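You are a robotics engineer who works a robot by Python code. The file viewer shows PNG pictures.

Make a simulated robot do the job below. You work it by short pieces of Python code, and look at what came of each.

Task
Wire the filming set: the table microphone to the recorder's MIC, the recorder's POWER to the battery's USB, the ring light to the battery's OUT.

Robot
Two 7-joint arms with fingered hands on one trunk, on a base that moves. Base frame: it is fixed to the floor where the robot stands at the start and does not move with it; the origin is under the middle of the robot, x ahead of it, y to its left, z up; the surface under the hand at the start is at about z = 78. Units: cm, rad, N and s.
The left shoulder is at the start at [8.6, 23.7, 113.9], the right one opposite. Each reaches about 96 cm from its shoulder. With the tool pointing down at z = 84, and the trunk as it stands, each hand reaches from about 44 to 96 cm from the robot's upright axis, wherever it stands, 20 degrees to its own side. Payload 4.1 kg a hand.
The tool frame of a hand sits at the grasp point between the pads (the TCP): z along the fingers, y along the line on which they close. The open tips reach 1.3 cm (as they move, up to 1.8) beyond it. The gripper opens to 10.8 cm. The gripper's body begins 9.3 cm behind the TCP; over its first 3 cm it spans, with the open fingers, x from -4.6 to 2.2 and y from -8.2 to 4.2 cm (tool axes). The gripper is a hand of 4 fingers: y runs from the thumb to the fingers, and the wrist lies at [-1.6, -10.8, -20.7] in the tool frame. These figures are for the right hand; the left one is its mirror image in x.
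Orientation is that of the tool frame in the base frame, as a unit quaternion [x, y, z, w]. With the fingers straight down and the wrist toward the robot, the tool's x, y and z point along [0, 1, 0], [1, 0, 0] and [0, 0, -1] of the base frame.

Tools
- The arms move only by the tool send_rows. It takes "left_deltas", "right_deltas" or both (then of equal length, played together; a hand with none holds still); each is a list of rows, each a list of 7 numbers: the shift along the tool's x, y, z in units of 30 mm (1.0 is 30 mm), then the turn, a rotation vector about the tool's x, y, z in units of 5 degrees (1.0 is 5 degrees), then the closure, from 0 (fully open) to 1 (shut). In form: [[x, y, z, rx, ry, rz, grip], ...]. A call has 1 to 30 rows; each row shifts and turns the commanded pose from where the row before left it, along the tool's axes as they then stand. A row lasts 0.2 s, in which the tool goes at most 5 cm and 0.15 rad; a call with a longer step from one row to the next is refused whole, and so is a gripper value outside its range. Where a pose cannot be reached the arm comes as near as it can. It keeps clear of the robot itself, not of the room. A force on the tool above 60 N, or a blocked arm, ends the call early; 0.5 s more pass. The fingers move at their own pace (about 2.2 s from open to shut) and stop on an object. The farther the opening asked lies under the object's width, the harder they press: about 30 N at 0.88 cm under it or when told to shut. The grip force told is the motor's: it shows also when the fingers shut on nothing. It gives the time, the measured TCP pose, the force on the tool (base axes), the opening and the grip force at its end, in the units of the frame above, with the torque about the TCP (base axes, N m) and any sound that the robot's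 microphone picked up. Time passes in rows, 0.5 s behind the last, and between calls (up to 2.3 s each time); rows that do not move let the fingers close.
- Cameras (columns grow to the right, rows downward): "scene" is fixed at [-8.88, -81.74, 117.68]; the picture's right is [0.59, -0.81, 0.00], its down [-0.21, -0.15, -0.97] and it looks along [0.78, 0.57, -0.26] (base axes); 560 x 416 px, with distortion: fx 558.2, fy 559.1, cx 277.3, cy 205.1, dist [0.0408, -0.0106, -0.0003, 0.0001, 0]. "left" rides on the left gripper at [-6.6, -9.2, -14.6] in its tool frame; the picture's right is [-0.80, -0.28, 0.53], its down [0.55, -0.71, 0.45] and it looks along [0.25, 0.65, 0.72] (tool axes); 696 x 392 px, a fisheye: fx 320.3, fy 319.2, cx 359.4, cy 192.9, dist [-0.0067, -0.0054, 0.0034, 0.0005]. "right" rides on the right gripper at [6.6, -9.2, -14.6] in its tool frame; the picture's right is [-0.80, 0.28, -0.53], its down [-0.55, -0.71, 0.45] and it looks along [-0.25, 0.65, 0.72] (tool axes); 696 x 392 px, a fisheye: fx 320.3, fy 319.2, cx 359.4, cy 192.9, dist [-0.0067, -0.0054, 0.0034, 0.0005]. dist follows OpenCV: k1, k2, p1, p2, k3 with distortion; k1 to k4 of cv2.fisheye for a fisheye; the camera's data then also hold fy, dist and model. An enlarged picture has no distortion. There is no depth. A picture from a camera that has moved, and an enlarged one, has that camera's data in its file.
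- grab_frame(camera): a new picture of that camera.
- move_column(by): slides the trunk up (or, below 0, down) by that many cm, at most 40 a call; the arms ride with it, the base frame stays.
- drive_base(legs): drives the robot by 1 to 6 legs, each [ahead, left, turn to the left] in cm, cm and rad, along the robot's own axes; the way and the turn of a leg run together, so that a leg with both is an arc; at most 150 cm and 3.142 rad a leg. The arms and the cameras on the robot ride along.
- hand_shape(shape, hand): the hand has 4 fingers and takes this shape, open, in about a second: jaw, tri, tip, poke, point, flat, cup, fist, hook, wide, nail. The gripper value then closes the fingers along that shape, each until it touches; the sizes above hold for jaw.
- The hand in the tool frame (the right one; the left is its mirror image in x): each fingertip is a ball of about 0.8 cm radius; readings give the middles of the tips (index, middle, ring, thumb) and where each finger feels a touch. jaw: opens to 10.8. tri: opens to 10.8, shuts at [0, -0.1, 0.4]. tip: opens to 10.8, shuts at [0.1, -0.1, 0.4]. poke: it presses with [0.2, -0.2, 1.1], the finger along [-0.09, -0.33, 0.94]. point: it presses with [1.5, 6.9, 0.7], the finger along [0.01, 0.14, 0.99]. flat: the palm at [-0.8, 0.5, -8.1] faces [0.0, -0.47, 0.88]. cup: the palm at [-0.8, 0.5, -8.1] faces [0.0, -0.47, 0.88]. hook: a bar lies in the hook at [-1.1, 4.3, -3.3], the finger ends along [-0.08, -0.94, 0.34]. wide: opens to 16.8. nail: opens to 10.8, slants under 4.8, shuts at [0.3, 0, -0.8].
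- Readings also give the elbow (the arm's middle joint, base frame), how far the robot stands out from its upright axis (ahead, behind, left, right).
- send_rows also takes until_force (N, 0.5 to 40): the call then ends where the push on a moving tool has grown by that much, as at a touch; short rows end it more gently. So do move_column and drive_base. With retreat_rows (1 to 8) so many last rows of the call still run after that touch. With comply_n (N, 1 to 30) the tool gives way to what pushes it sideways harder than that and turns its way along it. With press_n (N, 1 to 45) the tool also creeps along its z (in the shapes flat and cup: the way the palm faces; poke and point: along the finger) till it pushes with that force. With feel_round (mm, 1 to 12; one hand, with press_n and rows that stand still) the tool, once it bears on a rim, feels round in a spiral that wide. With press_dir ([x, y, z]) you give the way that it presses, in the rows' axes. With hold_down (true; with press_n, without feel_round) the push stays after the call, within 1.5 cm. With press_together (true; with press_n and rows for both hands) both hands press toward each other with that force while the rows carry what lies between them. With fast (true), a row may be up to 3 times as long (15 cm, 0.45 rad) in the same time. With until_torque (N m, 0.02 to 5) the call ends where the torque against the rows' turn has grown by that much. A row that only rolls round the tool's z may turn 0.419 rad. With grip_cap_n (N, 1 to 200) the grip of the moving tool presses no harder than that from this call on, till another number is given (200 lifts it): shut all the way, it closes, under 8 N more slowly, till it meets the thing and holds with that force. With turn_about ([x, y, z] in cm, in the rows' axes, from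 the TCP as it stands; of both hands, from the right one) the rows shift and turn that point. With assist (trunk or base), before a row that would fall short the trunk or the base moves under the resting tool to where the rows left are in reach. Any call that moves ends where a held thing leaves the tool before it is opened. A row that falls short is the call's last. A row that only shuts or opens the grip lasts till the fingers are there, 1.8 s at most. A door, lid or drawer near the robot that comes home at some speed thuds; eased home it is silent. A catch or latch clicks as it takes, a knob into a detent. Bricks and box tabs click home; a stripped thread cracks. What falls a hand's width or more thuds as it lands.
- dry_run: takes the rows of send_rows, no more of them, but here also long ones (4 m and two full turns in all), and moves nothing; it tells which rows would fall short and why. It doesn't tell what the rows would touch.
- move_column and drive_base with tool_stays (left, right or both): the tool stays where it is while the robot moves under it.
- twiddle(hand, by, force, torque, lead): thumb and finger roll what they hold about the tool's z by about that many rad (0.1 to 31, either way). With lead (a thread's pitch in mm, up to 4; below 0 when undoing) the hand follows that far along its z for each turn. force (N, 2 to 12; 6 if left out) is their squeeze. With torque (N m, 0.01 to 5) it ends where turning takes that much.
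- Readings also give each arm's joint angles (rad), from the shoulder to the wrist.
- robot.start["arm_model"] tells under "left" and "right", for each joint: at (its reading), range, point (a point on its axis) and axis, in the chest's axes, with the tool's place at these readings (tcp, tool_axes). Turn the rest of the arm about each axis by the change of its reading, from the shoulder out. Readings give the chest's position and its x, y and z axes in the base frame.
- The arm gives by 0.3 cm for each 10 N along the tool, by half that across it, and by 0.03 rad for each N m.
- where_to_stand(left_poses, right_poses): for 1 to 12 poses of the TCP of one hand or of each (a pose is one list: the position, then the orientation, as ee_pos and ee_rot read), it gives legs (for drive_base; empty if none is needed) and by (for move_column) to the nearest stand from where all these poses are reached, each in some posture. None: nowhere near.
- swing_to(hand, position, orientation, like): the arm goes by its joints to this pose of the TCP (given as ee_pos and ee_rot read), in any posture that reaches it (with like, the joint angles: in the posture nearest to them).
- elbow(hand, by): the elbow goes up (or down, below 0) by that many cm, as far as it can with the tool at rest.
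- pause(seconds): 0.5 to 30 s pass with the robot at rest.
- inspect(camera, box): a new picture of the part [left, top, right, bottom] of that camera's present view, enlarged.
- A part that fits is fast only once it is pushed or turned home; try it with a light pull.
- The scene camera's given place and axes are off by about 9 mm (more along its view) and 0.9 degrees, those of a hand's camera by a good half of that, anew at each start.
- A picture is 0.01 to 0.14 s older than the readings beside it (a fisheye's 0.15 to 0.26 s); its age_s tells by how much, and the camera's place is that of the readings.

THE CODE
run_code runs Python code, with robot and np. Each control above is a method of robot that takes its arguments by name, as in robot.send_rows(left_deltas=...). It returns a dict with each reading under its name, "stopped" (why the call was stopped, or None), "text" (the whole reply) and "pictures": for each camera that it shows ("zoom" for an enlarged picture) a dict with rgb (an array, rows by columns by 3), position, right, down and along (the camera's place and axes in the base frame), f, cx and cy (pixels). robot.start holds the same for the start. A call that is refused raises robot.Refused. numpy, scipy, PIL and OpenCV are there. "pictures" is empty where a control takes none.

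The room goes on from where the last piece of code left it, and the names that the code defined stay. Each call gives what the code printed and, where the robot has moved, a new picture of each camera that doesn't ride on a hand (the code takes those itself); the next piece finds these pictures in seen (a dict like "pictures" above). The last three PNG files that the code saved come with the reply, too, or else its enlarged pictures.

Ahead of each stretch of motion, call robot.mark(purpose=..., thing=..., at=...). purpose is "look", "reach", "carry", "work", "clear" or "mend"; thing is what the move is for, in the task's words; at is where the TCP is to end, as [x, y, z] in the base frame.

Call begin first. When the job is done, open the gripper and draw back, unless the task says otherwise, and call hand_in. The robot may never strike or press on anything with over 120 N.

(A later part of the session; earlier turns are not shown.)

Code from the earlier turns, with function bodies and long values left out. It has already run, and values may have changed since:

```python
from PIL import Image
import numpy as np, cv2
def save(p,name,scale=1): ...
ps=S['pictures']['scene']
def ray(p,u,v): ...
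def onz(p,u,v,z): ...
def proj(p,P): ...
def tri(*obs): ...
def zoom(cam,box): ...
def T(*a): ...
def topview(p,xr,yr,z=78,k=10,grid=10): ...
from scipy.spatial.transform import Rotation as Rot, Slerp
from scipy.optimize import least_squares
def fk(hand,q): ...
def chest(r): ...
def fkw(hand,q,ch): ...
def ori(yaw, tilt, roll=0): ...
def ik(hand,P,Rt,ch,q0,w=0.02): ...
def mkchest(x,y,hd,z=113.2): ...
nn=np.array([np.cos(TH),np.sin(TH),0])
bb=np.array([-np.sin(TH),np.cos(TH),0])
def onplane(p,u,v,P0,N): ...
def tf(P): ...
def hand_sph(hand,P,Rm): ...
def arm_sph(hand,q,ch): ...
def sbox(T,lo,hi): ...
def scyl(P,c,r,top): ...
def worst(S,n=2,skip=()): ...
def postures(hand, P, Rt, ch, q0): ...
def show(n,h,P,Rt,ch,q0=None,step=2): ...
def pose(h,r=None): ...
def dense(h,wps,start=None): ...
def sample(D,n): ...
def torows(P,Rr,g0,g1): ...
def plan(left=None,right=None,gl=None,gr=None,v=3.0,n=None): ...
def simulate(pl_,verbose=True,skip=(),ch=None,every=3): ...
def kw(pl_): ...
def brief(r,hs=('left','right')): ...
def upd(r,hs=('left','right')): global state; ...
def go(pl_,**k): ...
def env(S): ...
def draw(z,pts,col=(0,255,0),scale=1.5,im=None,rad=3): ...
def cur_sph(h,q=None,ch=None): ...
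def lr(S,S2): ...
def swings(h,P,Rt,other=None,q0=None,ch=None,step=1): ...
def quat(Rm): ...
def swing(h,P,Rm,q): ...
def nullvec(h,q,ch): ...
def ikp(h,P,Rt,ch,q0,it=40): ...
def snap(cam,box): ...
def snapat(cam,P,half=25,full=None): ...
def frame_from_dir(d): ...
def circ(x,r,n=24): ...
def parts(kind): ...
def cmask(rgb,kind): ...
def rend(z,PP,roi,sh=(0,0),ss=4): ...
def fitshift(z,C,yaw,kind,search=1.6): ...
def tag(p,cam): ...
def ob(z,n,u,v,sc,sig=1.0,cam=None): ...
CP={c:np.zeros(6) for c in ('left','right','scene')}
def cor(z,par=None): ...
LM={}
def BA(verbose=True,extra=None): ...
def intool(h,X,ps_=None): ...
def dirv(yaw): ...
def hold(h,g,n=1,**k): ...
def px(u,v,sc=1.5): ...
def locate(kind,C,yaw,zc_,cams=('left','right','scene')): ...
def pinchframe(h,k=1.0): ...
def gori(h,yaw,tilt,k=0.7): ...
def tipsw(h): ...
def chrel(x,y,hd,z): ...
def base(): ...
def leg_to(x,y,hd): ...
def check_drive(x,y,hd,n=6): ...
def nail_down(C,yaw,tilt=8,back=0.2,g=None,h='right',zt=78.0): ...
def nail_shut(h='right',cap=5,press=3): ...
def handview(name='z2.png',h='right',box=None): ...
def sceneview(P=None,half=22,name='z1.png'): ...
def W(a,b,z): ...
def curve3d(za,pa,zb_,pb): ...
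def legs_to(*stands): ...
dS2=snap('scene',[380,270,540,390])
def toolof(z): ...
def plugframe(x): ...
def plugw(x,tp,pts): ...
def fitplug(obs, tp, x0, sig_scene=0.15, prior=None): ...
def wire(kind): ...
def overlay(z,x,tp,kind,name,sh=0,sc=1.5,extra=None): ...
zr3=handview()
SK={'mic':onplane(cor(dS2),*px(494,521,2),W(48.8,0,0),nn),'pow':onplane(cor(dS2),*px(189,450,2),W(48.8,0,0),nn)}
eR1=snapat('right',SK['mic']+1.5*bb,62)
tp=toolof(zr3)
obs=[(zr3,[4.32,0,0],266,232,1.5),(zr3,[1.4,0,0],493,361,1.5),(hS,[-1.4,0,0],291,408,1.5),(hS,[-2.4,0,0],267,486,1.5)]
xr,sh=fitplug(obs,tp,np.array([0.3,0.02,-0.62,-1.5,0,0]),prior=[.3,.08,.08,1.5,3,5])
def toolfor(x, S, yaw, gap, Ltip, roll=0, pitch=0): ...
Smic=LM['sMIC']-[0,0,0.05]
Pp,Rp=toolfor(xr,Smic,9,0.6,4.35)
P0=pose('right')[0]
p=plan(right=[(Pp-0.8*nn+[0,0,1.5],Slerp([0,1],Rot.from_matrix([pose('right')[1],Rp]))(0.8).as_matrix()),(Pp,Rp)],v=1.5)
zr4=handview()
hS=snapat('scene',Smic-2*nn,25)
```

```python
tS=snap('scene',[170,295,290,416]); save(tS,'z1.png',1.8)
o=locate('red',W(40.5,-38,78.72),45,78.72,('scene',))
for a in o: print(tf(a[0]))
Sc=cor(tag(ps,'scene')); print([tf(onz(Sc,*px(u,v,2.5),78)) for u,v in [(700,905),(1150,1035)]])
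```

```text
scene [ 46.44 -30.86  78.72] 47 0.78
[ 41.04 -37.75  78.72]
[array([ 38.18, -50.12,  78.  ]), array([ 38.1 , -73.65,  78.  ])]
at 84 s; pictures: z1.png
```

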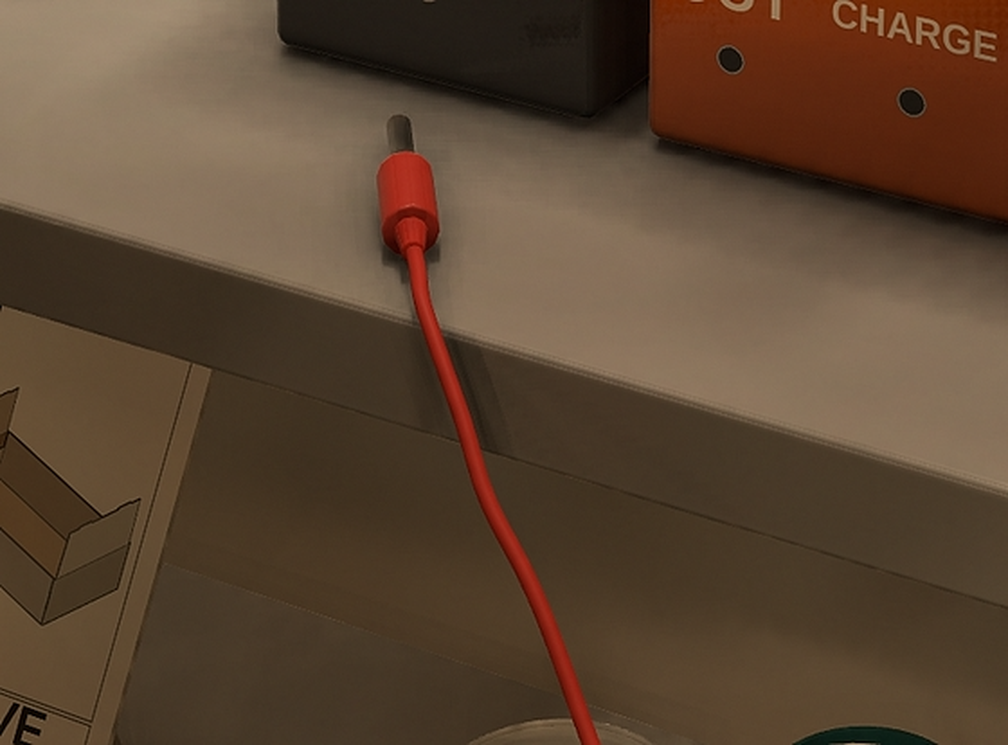

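```python
tp=toolof(zr4)
obs=[(zr4,[4.32,0,0],271,225,1.5),(zr4,[1.4,0,0],495,359,1.5),(hS,[-1.4,0,0],198,489,1.5),(hS,[-2.4,0,0],167,546,1.5)]
xr2,sh=fitplug(obs,tp,xr,prior=[.1,.03,.03,1.5,3,5],sig_scene=0.08)
overlay(hS,xr2,tp,'red','z2.png',sh)
tipw=plugw(xr2,tp,[4.35,0,0])[0]; print(tf(tipw),tf(Smic),tp[0]-pose('right')[0])
eR2=snapat('right',LM['dFR'],70); Image.fromarray(draw(cor(eR2),[LM['dFR'],LM['dFL'],LM['k1']])).save('z1.png')
```

```text
plug [ 0.36  0.12 -0.58 -1.74 -1.21  0.  ] sd [0.02 0.02 0.03 0.75 1.2  5.  ] shift [ 0.01 -0.08 -0.01] res [-0.5 -0.8  0.7  0.6 -2.2  1.   2.  -1.1]
[ 48.   -70.35  81.01] [ 48.62 -70.43  80.78] [ 0.1  -0.   -0.06]
at 84 s; pictures: z2.png, z1.png
```

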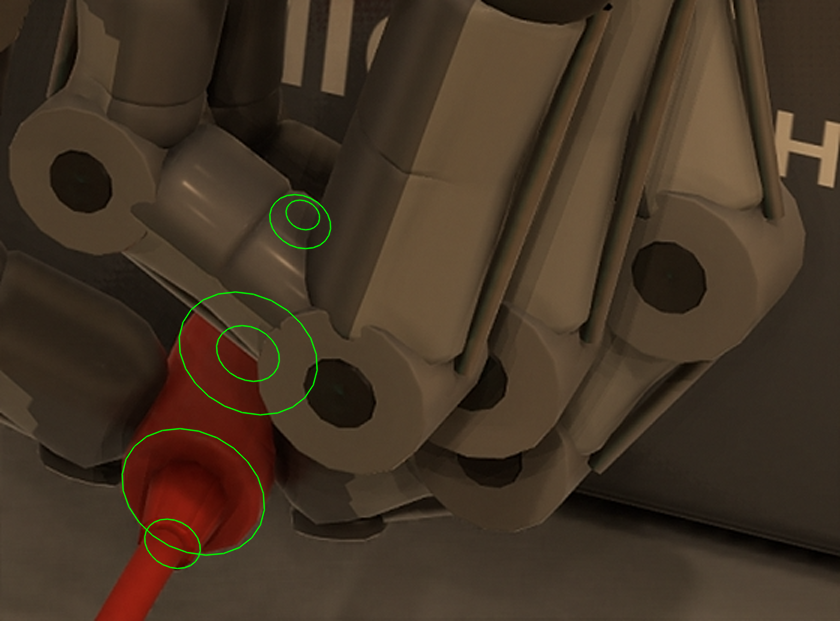

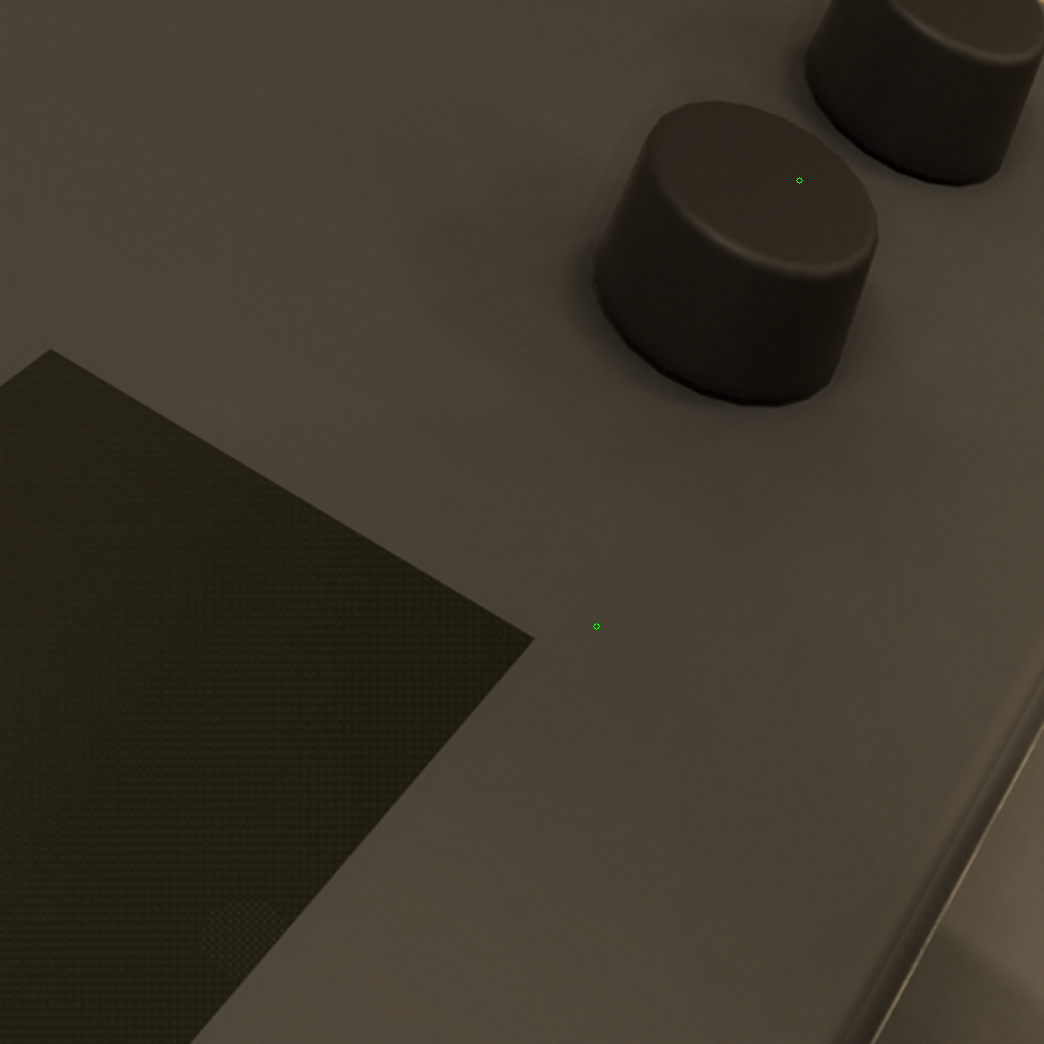

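```python
eR3=snap('right',[60,40,300,280]); Image.fromarray(draw(cor(eR3),[LM[k] for k in('dFR','dFL','dBL','k1','k2','recFL')])).save('z1.png')
```

```text
at 84 s; pictures: z1.png
```

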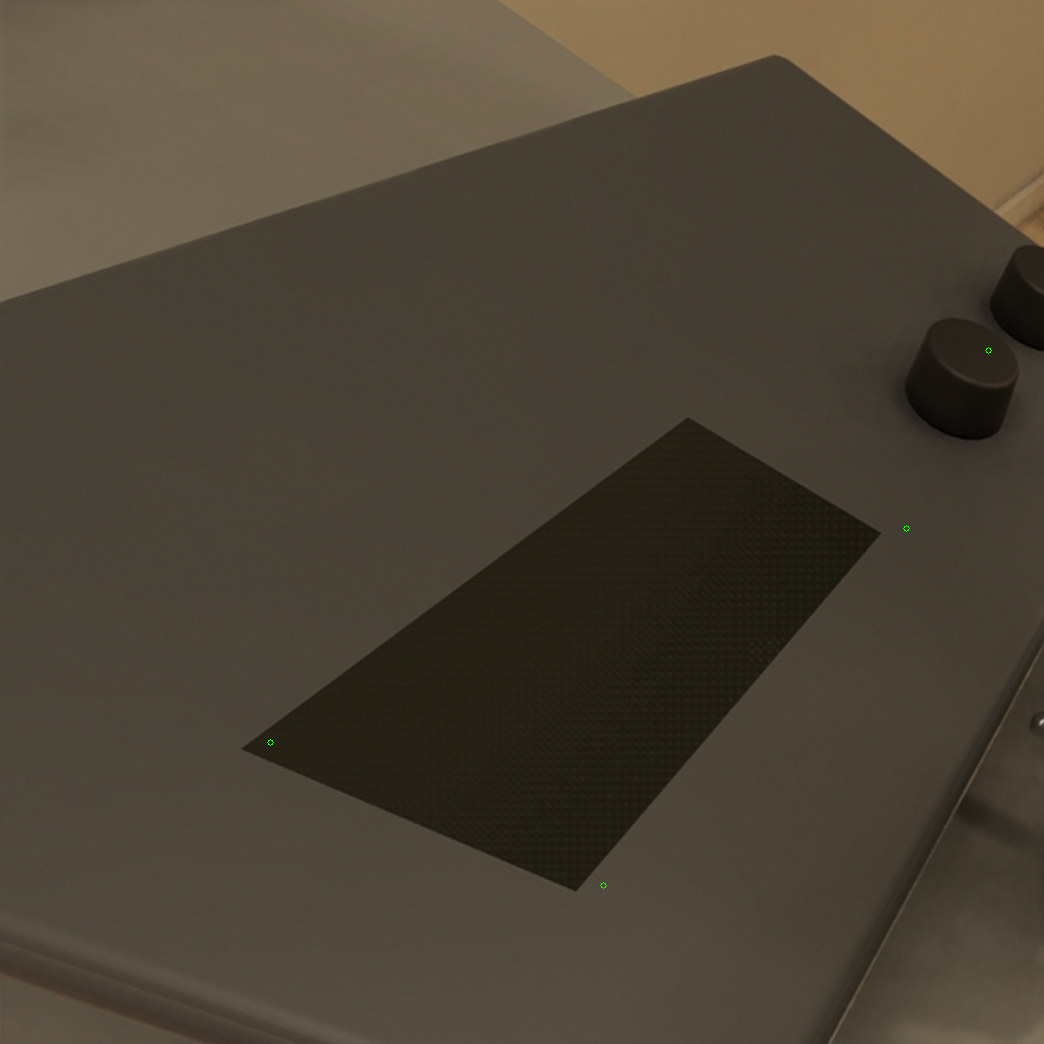

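```python
def pnp(obs,rot_sig=0.15):
    # world shift t and small turn of the camera that explain the pictures; returns function mapping picture-world -> true world
    c0=np.array(cor(obs[0][0])['position'])
    def res(y):
        Rr=Rot.from_rotvec(np.radians(y[3:])); out=[]
        for z,X,u,v,sc in obs:
            zc_=cor(z); Xp=Rr.inv().apply(np.array(X)-c0-y[:3])+c0
            pxcm=np.linalg.norm(proj(zc_,Xp+np.array(zc_['right']))[0]-proj(zc_,Xp)[0]); out.append((proj(zc_,Xp)[0]-px(u,v,sc))/pxcm/0.02)
        return np.r_[np.concatenate(out),y[:3]/0.2,y[3:]/rot_sig]
    r=least_squares(res,np.zeros(6)); sd=np.sqrt(np.diag(np.linalg.inv(r.jac.T@r.jac)))
    print('pnp shift (a,b,z)',tf(r.x[:3]),'sd',sd[:3],'rot',r.x[3:],'res',r.fun[:2*len(obs)].round(1))
    return lambda X:Rot.from_rotvec(np.radians(r.x[3:])).apply(np.array(X)-c0)+c0+r.x[:3]
f=pnp([(eR3,LM['dFR'],881,533,1.5),(eR3,LM['dFL'],576,891,1.5),(eR3,LM['dBL'],242,748,1.5),(eR2,LM['k1'],764,186,1.5)])
print('tip',tf(f(tipw)),'socket',tf(LM['sMIC']))
```

```text
pnp shift (a,b,z) [-0.21 -0.12  0.22] sd [0.03 0.03 0.03] rot [ 0.1   0.08 -0.  ] res [ 4.5 -0.7 -0.6 -0.6 -0.8  0.2 -3.   1.1]
tip [ 47.78 -70.45  81.22] socket [ 48.62 -70.43  80.83]
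at 84 s; pictures: none, as the robot has not moved
```

```python
delta=f(tipw)-plugw(xr2,pose('right'),[4.35,0,0])[0]; Seff=LM['sMIC']-delta+[0,0,0.04]; print(delta)
Pa,Ra=toolfor(xr2,Seff,9,0.45,4.35); Pb,_=toolfor(xr2,Seff,9,-1.2,4.35)
robot.mark(purpose='work',thing='microphone lead into the recorder MIC',at=[float(x) for x in Pb+1.8*nn])
def rowsto(h,poses,g):
    P=[pose(h)[0]]+[p[0] for p in poses]; Rr=Rot.from_matrix([pose(h)[1]]+[p[1] for p in poses]); return torows(np.array(P),Rr,g,g)
seq=[(Pa,Ra),(Pa,Ra)]+[(Pa+(Pb-Pa)*t,Ra) for t in np.linspace(0,1,9)[1:]]
r=upd(robot.send_rows(right_deltas=rowsto('right',seq,1.0),until_force=3,grip_cap_n=12),('right',))
print('depth',(plugw(xr2,pose('right'),[4.35,0,0])[0]-Seff)@nn)
zr5=handview()
```

```text
[-0.1  -0.13  0.14]
t 86.8 stopped stopped in row 9 (right hand): the force on the tool changed by as much as was asked; the commanded pose now lies on the row's line, as far along as the tool got base [-2.45, -36.01, 0.154] chest z 131.21 out [71.7, 28.9, 39.6, 53.5]
right pos [55.18, -62.09, 80.22] rot [0.998, 0.065, -0.011, -0.001] F [0.6, -1.4, 1.2] T [0.01, -0.04, -0.03] w 0.91 gf 6.8 
   tips [0.25, 1.31, -0.7] [0.16, -1.24, -0.91] elb [43.98, -73.78, 124.61] q [1.168, 0.871, -1.799, 1.491, -2.053, 1.429, -0.471]
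  >> right_touch: [[0.21, 0.75, -0.81], -, -, [0.14, -0.63, -0.7]]
  >> right joints allow a turn about the tool's z of: [4.014, -3.316]
  >> stops so far: 2
  >> stopped in row 9 (right hand): the force on the tool changed by as much as was asked; the commanded pose now lies on the row's line, as far along as the tool got
depth 0.7633676008208784
at 87 s; pictures: scene, z2.png
```

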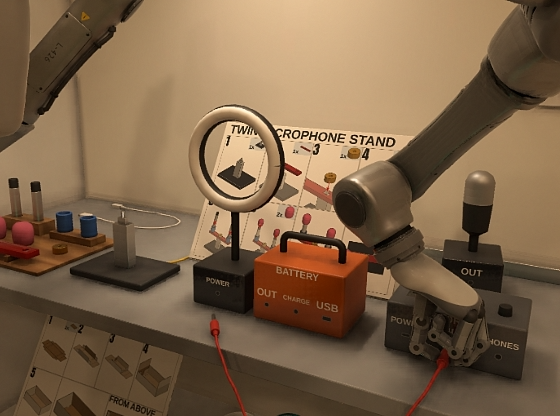

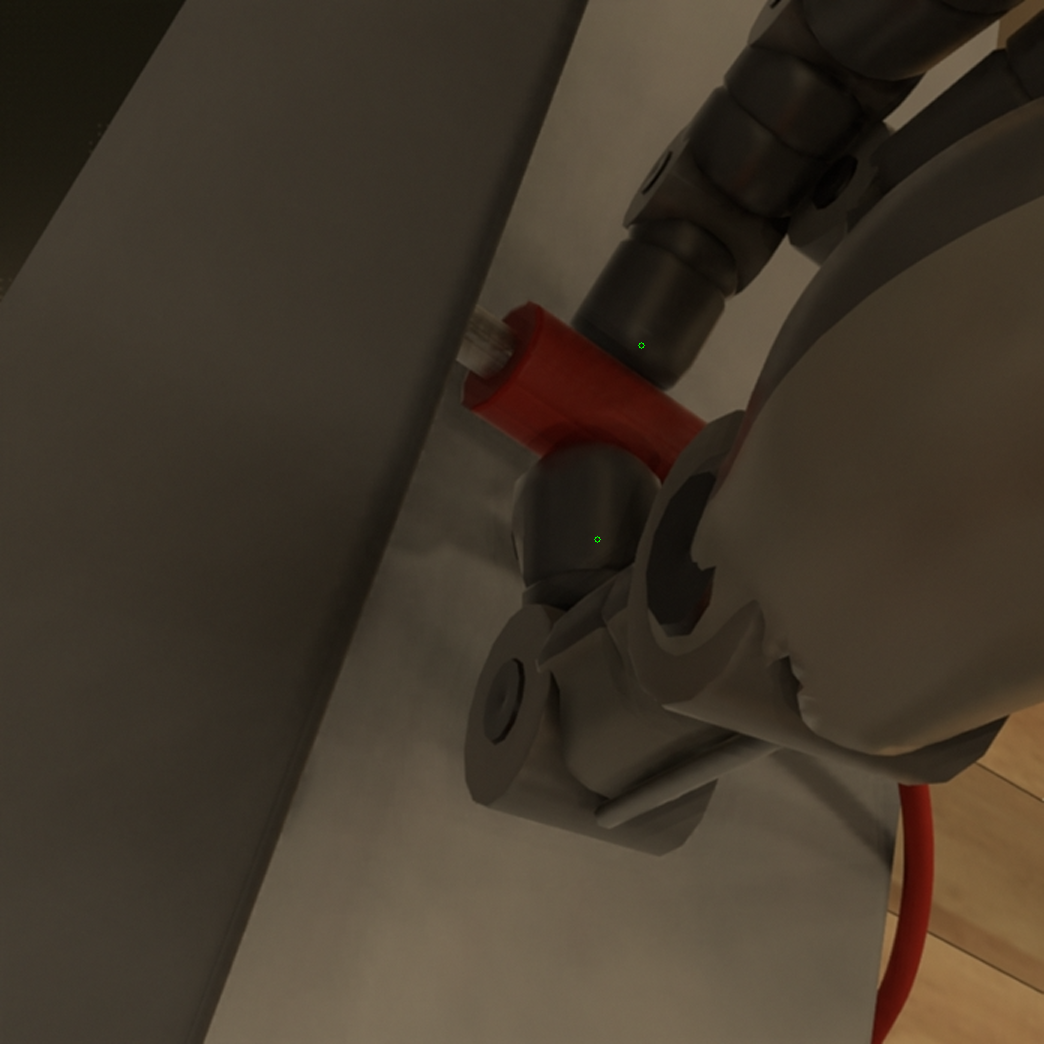

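```python
hS=snapat('scene',Smic-3.5*nn,18); save(hS,'z1.png',1.5)
zr5b=snap('right',[310,215,400,305]); save(zr5b,'z2.png',1.5)
eR3=snap('right',[100,40,340,280]); Image.fromarray(draw(cor(eR3),[LM[k] for k in('dFR','dFL','dBL','k1','k2','recFL')])).save('z3.png')
```

```text
at 87 s; pictures: z1.png, z2.png, z3.png
```

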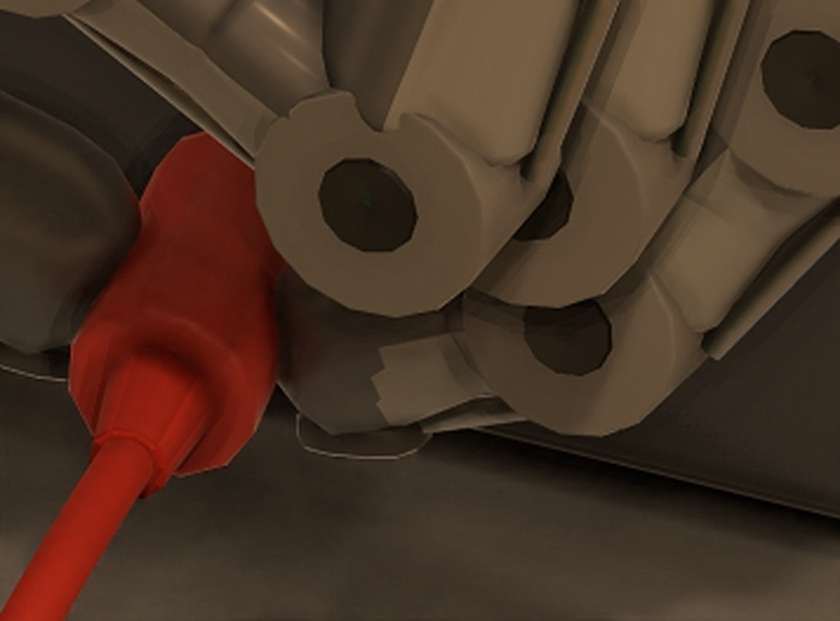

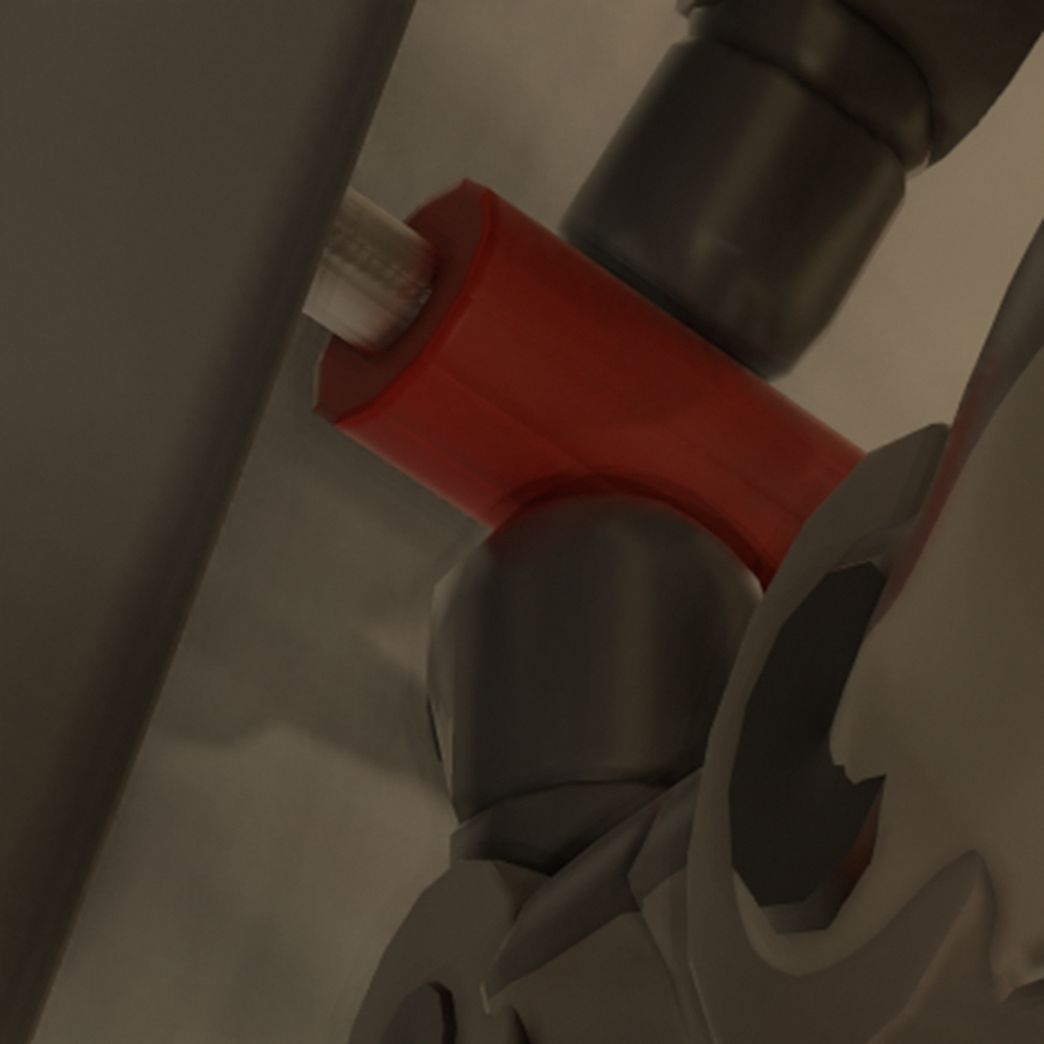

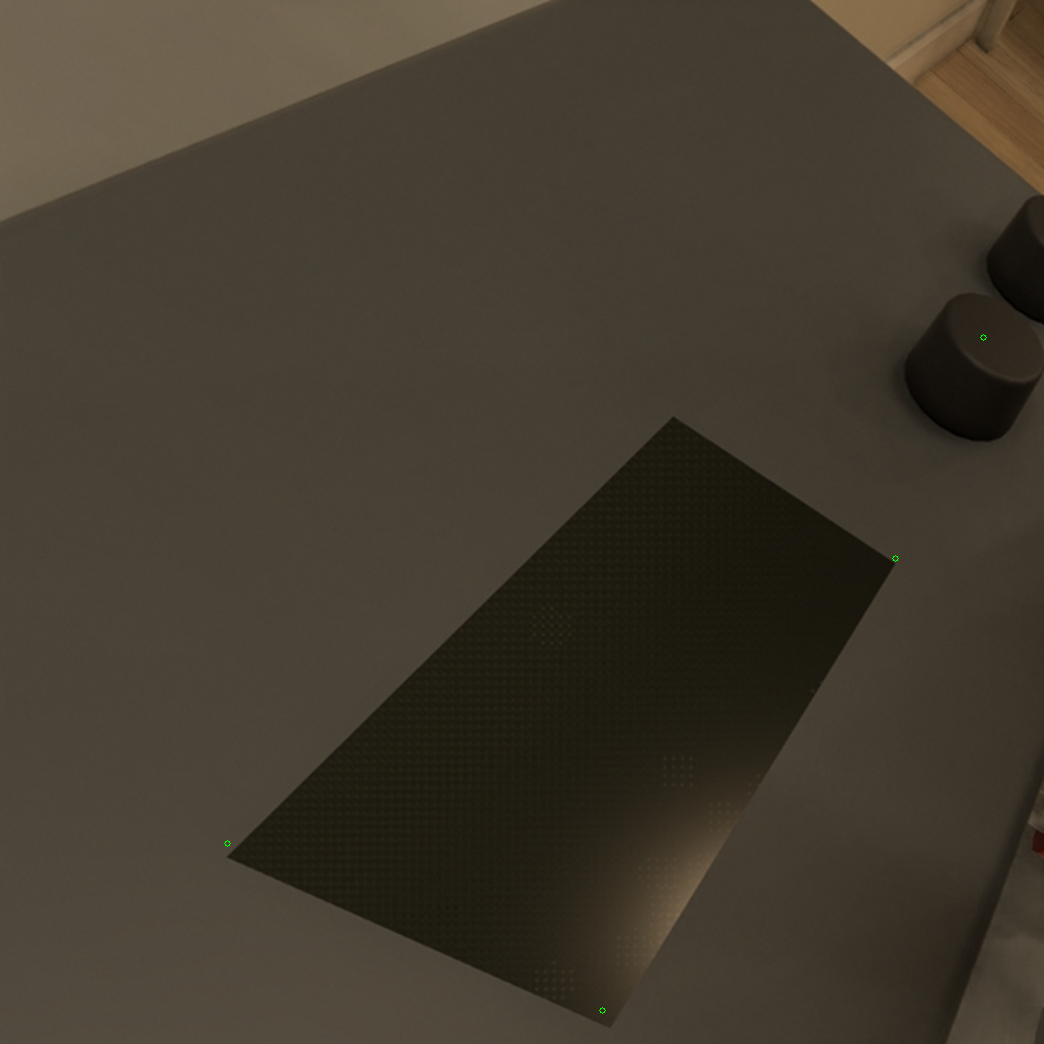

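```python
tp=toolof(zr5b)
# axis points in the right view: front centre, and a second point on the mid-line between the two edges
obs=[(zr5b,[1.4,0,0],392,295,1.5),(hS,[-1.4,0,0],172,390,1.5),(hS,[-2.4,0,0],131,463,1.5),(hS,[1.4,0,0],238,215,1.5)]
def fitplug2(obs,edges,tp,x0,prior,sig_scene=0.1):
    def res(y):
        x=y[:6]; out=[]
        for z,pt,u,v,sc in obs:
            X=plugw(x,tp,pt)[0]+(y[6:9] if z['cam']!='right' else 0); zc_=cor(z)
            pxcm=np.linalg.norm(proj(zc_,X+np.array(zc_['right']))[0]-proj(zc_,X)[0]); out+=list((proj(zc_,X)[0]-px(u,v,sc))/pxcm/0.03)
        A=plugw(x,tp,[[0,0,0],[1,0,0]]); ax=A[1]-A[0]
        for k,(z,pts,sc) in enumerate(edges):
            ds=[]
            for u,v in pts:
                o,d=ray(cor(z),*px(u,v,sc)); n_=np.cross(ax,d); n_/=np.linalg.norm(n_); ds.append((A[0]+(y[6:9] if z['cam']!='right' else 0)-o)@n_)
            ds=np.array(ds); out+=list((ds-ds.mean())/0.012)
        return np.r_[out,y[6:9]/sig_scene,(x-x0)/np.array(prior)]
    r=least_squares(res,np.r_[x0,0,0,0]); sd=np.sqrt(np.diag(np.linalg.inv(r.jac.T@r.jac)))
    print('plug',r.x[:6],'sd',sd[:6],'shift',r.x[6:],'res',r.fun[:-9].round(1)); return r.x[:6],r.x[6:]
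xr3,sh=fitplug2(obs,[(zr5b,[(497,193),(700,326),(862,453)],1.5),(zr5b,[(338,427),(490,526)],1.5)],tp,xr2,[.15,.06,.06,5,5,5])
f=pnp([(eR3,LM['dFR'],896,563,1.5),(eR3,LM['dFL'],611,1028,1.5),(eR3,LM['dBL'],227,857,1.5),(eR3,LM['k1'],994,337,1.5)])
print(tf(f(plugw(xr3,tp,[[4.35,0,0],[0,0,0]]))),tf(LM['sMIC']))
overlay(hS,xr3,tp,'red','z1.png',sh); overlay(zr5b,xr3,tp,'red','z2.png')
```

```text
plug [ 0.41  0.15 -0.55 -0.49 -3.99  0.  ] sd [0.03 0.04 0.05 0.42 0.55 5.  ] shift [ 0.01 -0.1  -0.06] res [ 0.1 -0.  -2.3  1.   0.2  0.   1.9 -1.3 -0.2  2.6 -2.4 -0.1  0.1]
pnp shift (a,b,z) [ 0.11 -0.13 -0.12] sd [0.03 0.02 0.03] rot [ 0.07  0.05 -0.06] res [ 4.1 -0.4 -1.2 -0.8 -0.4  0.3 -2.5  0.9]
[[ 49.66 -70.44  80.77]
 [ 45.32 -70.35  80.55]] [ 48.62 -70.43  80.83]
at 87 s; pictures: z1.png, z2.png
```

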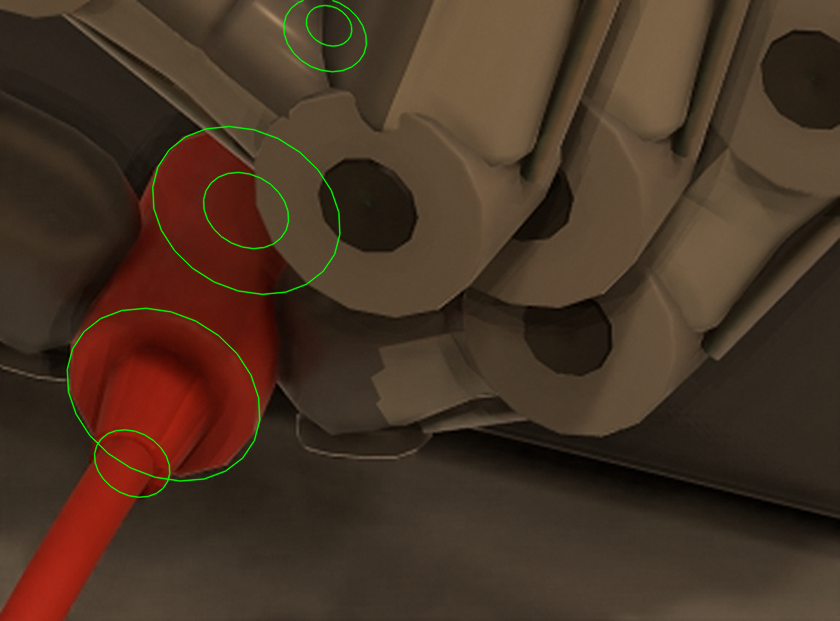

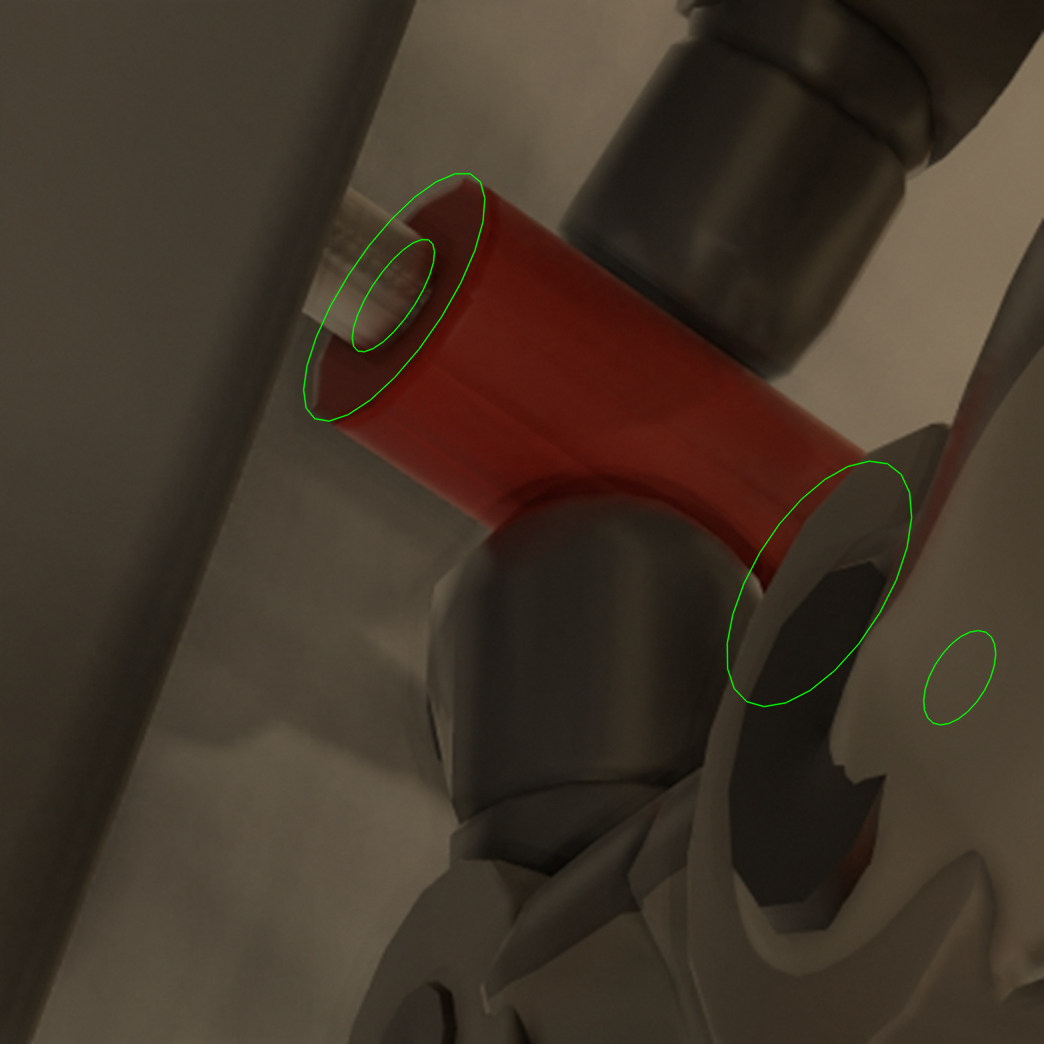

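```python
P,Rm=pose('right'); c=xr3[:3]; C0=P+Rm@c
seq=[]
for adv,tl in [(0.1,1),(0.4,2.5),(0.7,4),(1.0,5.5),(1.25,6.5),(1.5,7),(1.7,7),(1.9,7),(2.05,7),(2.2,7),(2.35,7),(2.5,7)]:
    Rt=Rot.from_rotvec(bb*np.radians(-tl)).as_matrix()@Rm   # fingers swing forward, wrist leans back
    seq.append((C0+adv*nn+[0,0,0.2]-0.07*bb-Rt@c,Rt))
print(seq[-1][1][:,2])
r=upd(robot.send_rows(right_deltas=rowsto('right',seq,1.0),until_force=10,grip_cap_n=20),('right',))
P,Rm=pose('right'); print('advance',tf(P+Rm@c-C0))
zr5=handview(); hS=snapat('scene',Smic-2*nn,45); save(hS,'z1.png',1.5)
```

```text
[ 0.1   0.02 -0.99]
t 88.8 stopped stopped in row 7 (right hand): the force on the tool changed by as much as was asked; the commanded pose now lies on the row's line, as far along as the tool got base [-2.44, -36.01, 0.154] chest z 131.21 out [71.7, 28.9, 39.6, 53.9]
right pos [56.42, -62.13, 80.33] rot [0.997, 0.061, 0.05, -0.005] F [-3.0, -1.0, 0.8] T [-0.02, -0.03, -0.18] w 0.84 gf 20.2 
   tips [0.87, 1.25, -0.75] [0.24, -1.11, -0.94] elb [43.73, -74.16, 124.74] q [1.168, 0.881, -1.803, 1.541, -2.149, 1.41, -0.342]
  >> right_touch: [[0.67, 0.79, -0.65], -, -, [0.17, -0.58, -0.68]]
  >> right joints allow a turn about the tool's z of: [4.014, -1.047]
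  >> stops so far: 2
  >> stopped in row 7 (right hand): the force on the tool changed by as much as was asked; the commanded pose now lies on the row's line, as far along as the tool got
advance [ 1.15 -0.23  0.16]
at 89 s; pictures: scene, z2.png, z1.png
```

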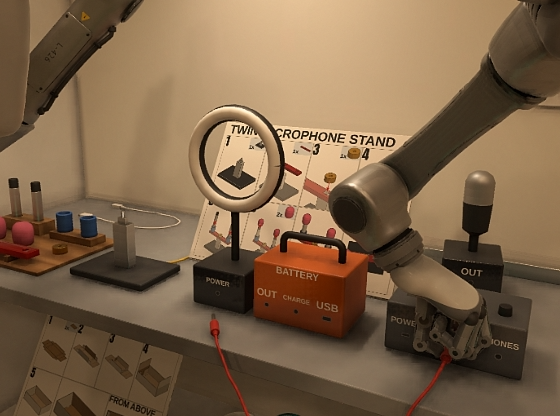

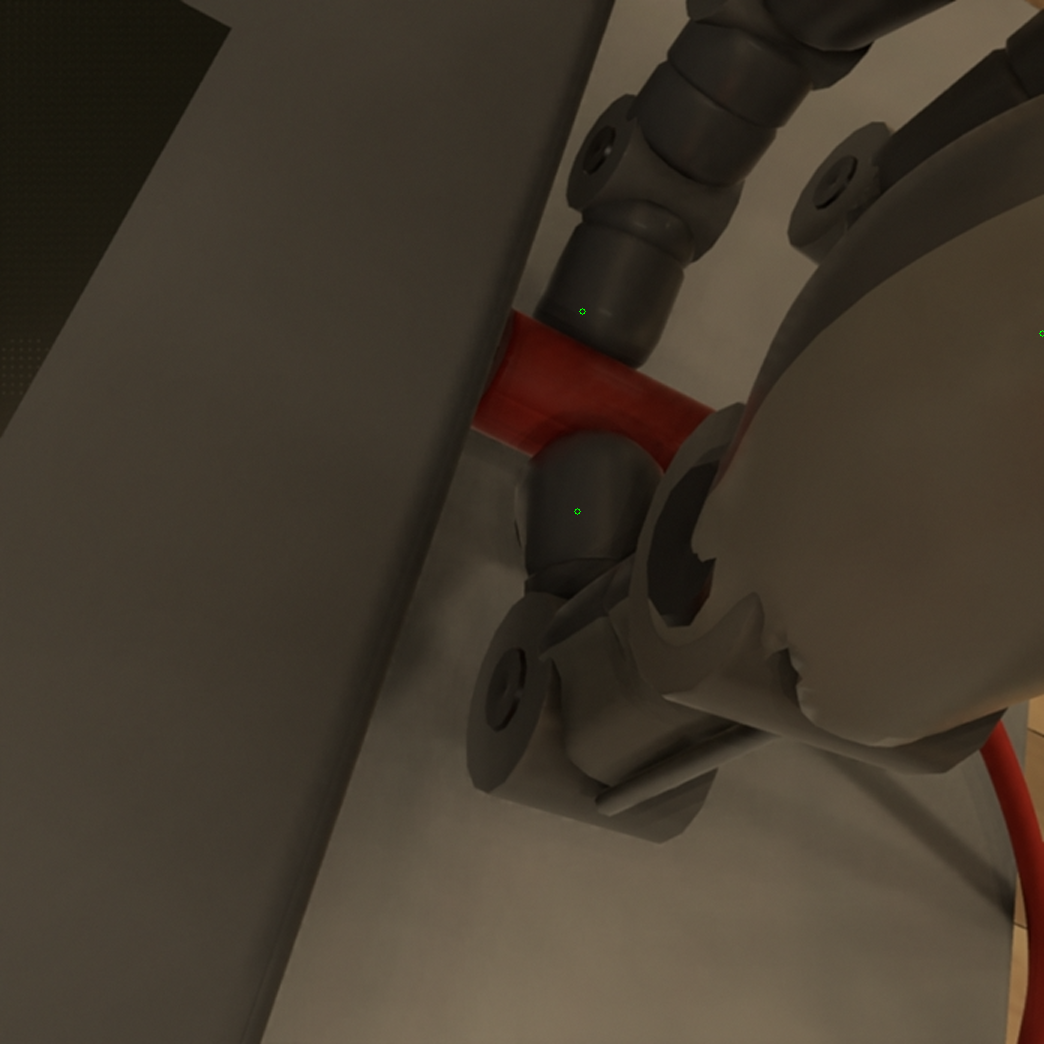

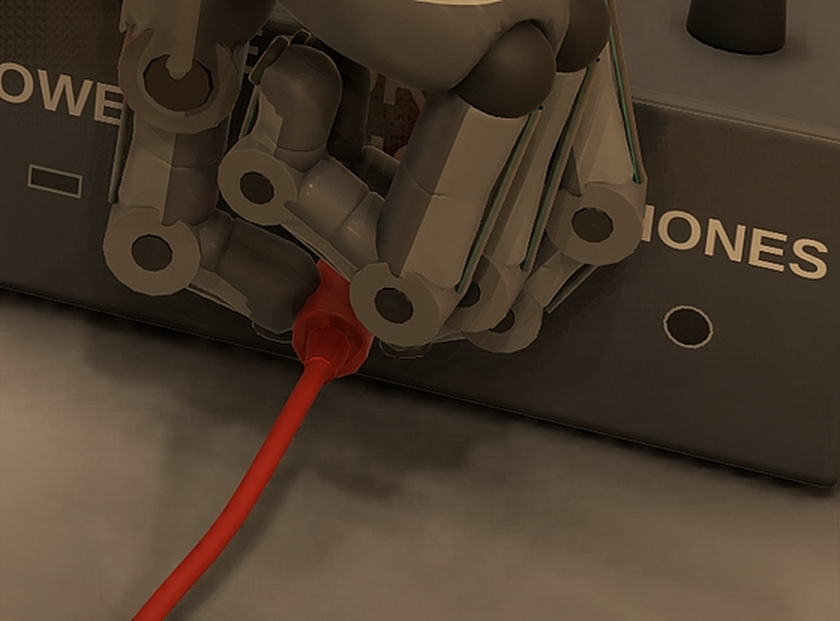

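```python
def shift_of(z_old,z_new,box):
    a=cv2.cvtColor(np.asarray(z_old['rgb']),cv2.COLOR_RGB2GRAY).astype(np.float32); b=cv2.cvtColor(np.asarray(z_new['rgb']),cv2.COLOR_RGB2GRAY).astype(np.float32)
    x0,y0,x1,y1=box; cc=cv2.matchTemplate(b,a[y0:y1,x0:x1],cv2.TM_CCOEFF_NORMED); j,i=np.unravel_index(cc.argmax(),cc.shape); return i-x0,j-y0,round(float(cc.max()),2)
dS2n=snap('scene',[380,270,540,390]); print(shift_of(dS2,dS2n,(385,235,490,320)),shift_of(dS2,dS2n,(35,150,90,240)))
eR3=snap('right',[100,40,340,280]); Image.fromarray(draw(cor(eR3),[LM[k] for k in('dFR','dFL','dBL','k1','k2','recFL')])).save('z3.png')
zr5b=snap('right',[310,215,400,305]); save(zr5b,'z2.png',1.5)
```

```text
(np.int64(0), np.int64(-1), 0.92) (np.int64(0), np.int64(0), 0.95)
at 89 s; pictures: z3.png, z2.png
```

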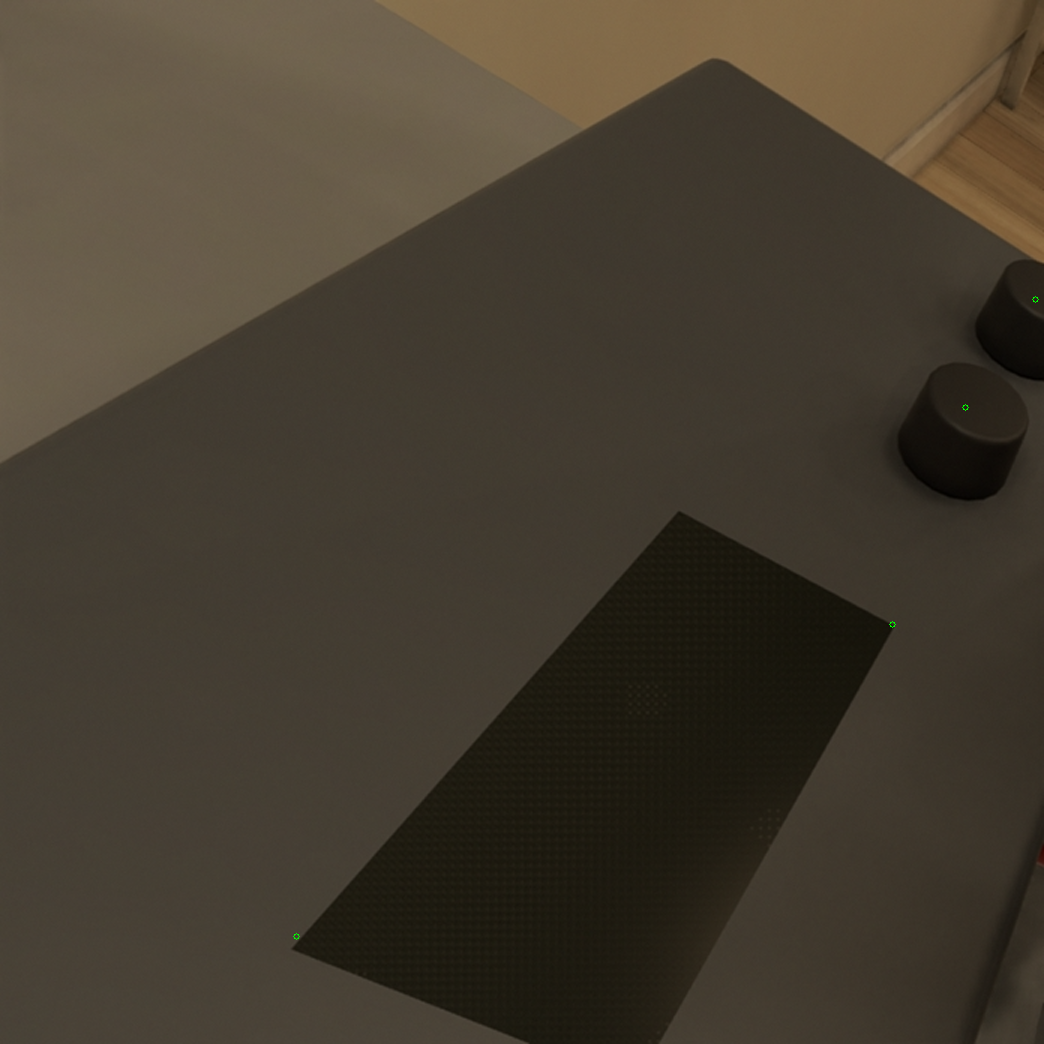

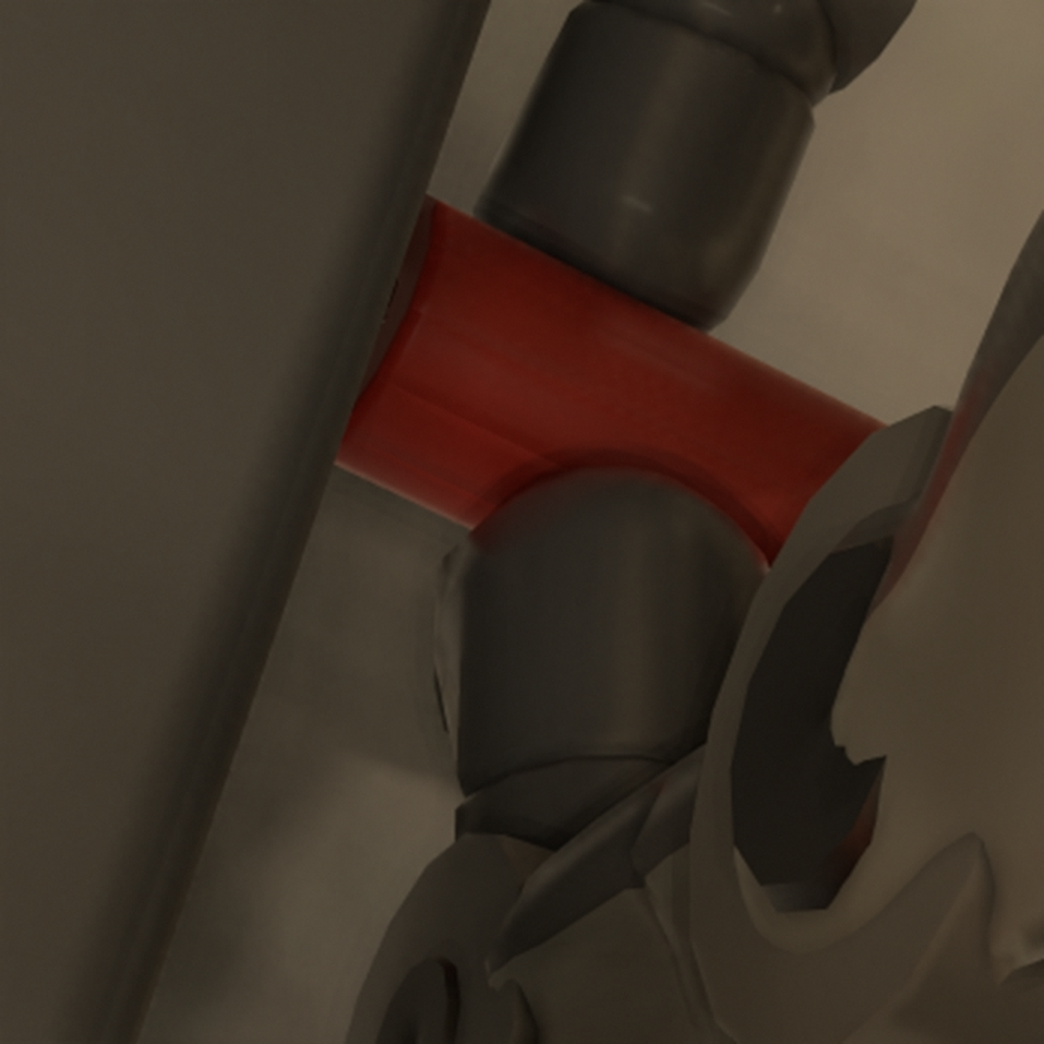

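```python
tp=toolof(zr5b)
def frontgap(z,u,v,S,yaw=9,sc=1.5):
    o,d=ray(cor(z),*px(u,v,sc)); ax=dirv(yaw); n_=np.cross(ax,d); A=np.stack([d,-ax,n_],1); t=np.linalg.solve(A,np.array(S)-o); return round(float(-t[1]),2),round(float(t[2]),2)
print('gap',frontgap(zr5b,368,313,LM['sMIC']))
P,Rm=pose('right'); C1=P+Rm@c
seq=[]
for a in (2,4):
    Rt=Rot.from_euler('z',-a,degrees=True).as_matrix()@Rm; seq.append((C1-Rt@c,Rt))
rows=rowsto('right',seq,1.0)+[[0,0,0,0,0,0,1.]]*5
r=upd(robot.send_rows(right_deltas=rows,press_n=10,press_dir=[float(x) for x in Rt.T@nn],grip_cap_n=10),('right',))
P,Rm=pose('right'); print('advance',tf(P+Rm@c-C0))
zr5b=snap('right',[310,215,400,305]); save(zr5b,'z2.png',1.5); hS=snapat('scene',Smic-2*nn,30); save(hS,'z1.png',1.5)
dS2n=snap('scene',[380,270,540,390]); print(shift_of(dS2,dS2n,(385,235,490,320)),shift_of(dS2,dS2n,(35,150,90,240)))
```

```text
gap (1.06, 0.06)
t 90.4 stopped None base [-2.46, -36.01, 0.154] chest z 131.3 out [71.6, 28.9, 39.7, 53.4]
right pos [56.72, -62.04, 80.39] rot [0.998, 0.03, 0.049, -0.003] F [-7.9, -0.9, 1.7] T [0.02, -0.08, 0.04] w 0.83 gf 10.3 
   tips [0.21, 1.17, -0.82] [0.22, -1.24, -0.91] elb [44.34, -73.79, 124.36] q [1.162, 0.867, -1.784, 1.497, -2.108, 1.426, -0.335]
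  >> left_mean force: [0.05, -0.31, -0.17]
  >> right_mean force: [-5.54, -1.09, 1.17]
  >> right_touch: [[0.2, 0.65, -0.71], -, -, [0.24, -0.67, -0.71]]
  >> right joints allow a turn about the tool's z of: [3.84, -1.222]
  >> stops so far: 2
advance [ 1.45 -0.21  0.22]
(np.int64(0), np.int64(-1), 0.93) (np.int64(0), np.int64(0), 0.94)
at 90 s; pictures: scene, z2.png, z1.png
```

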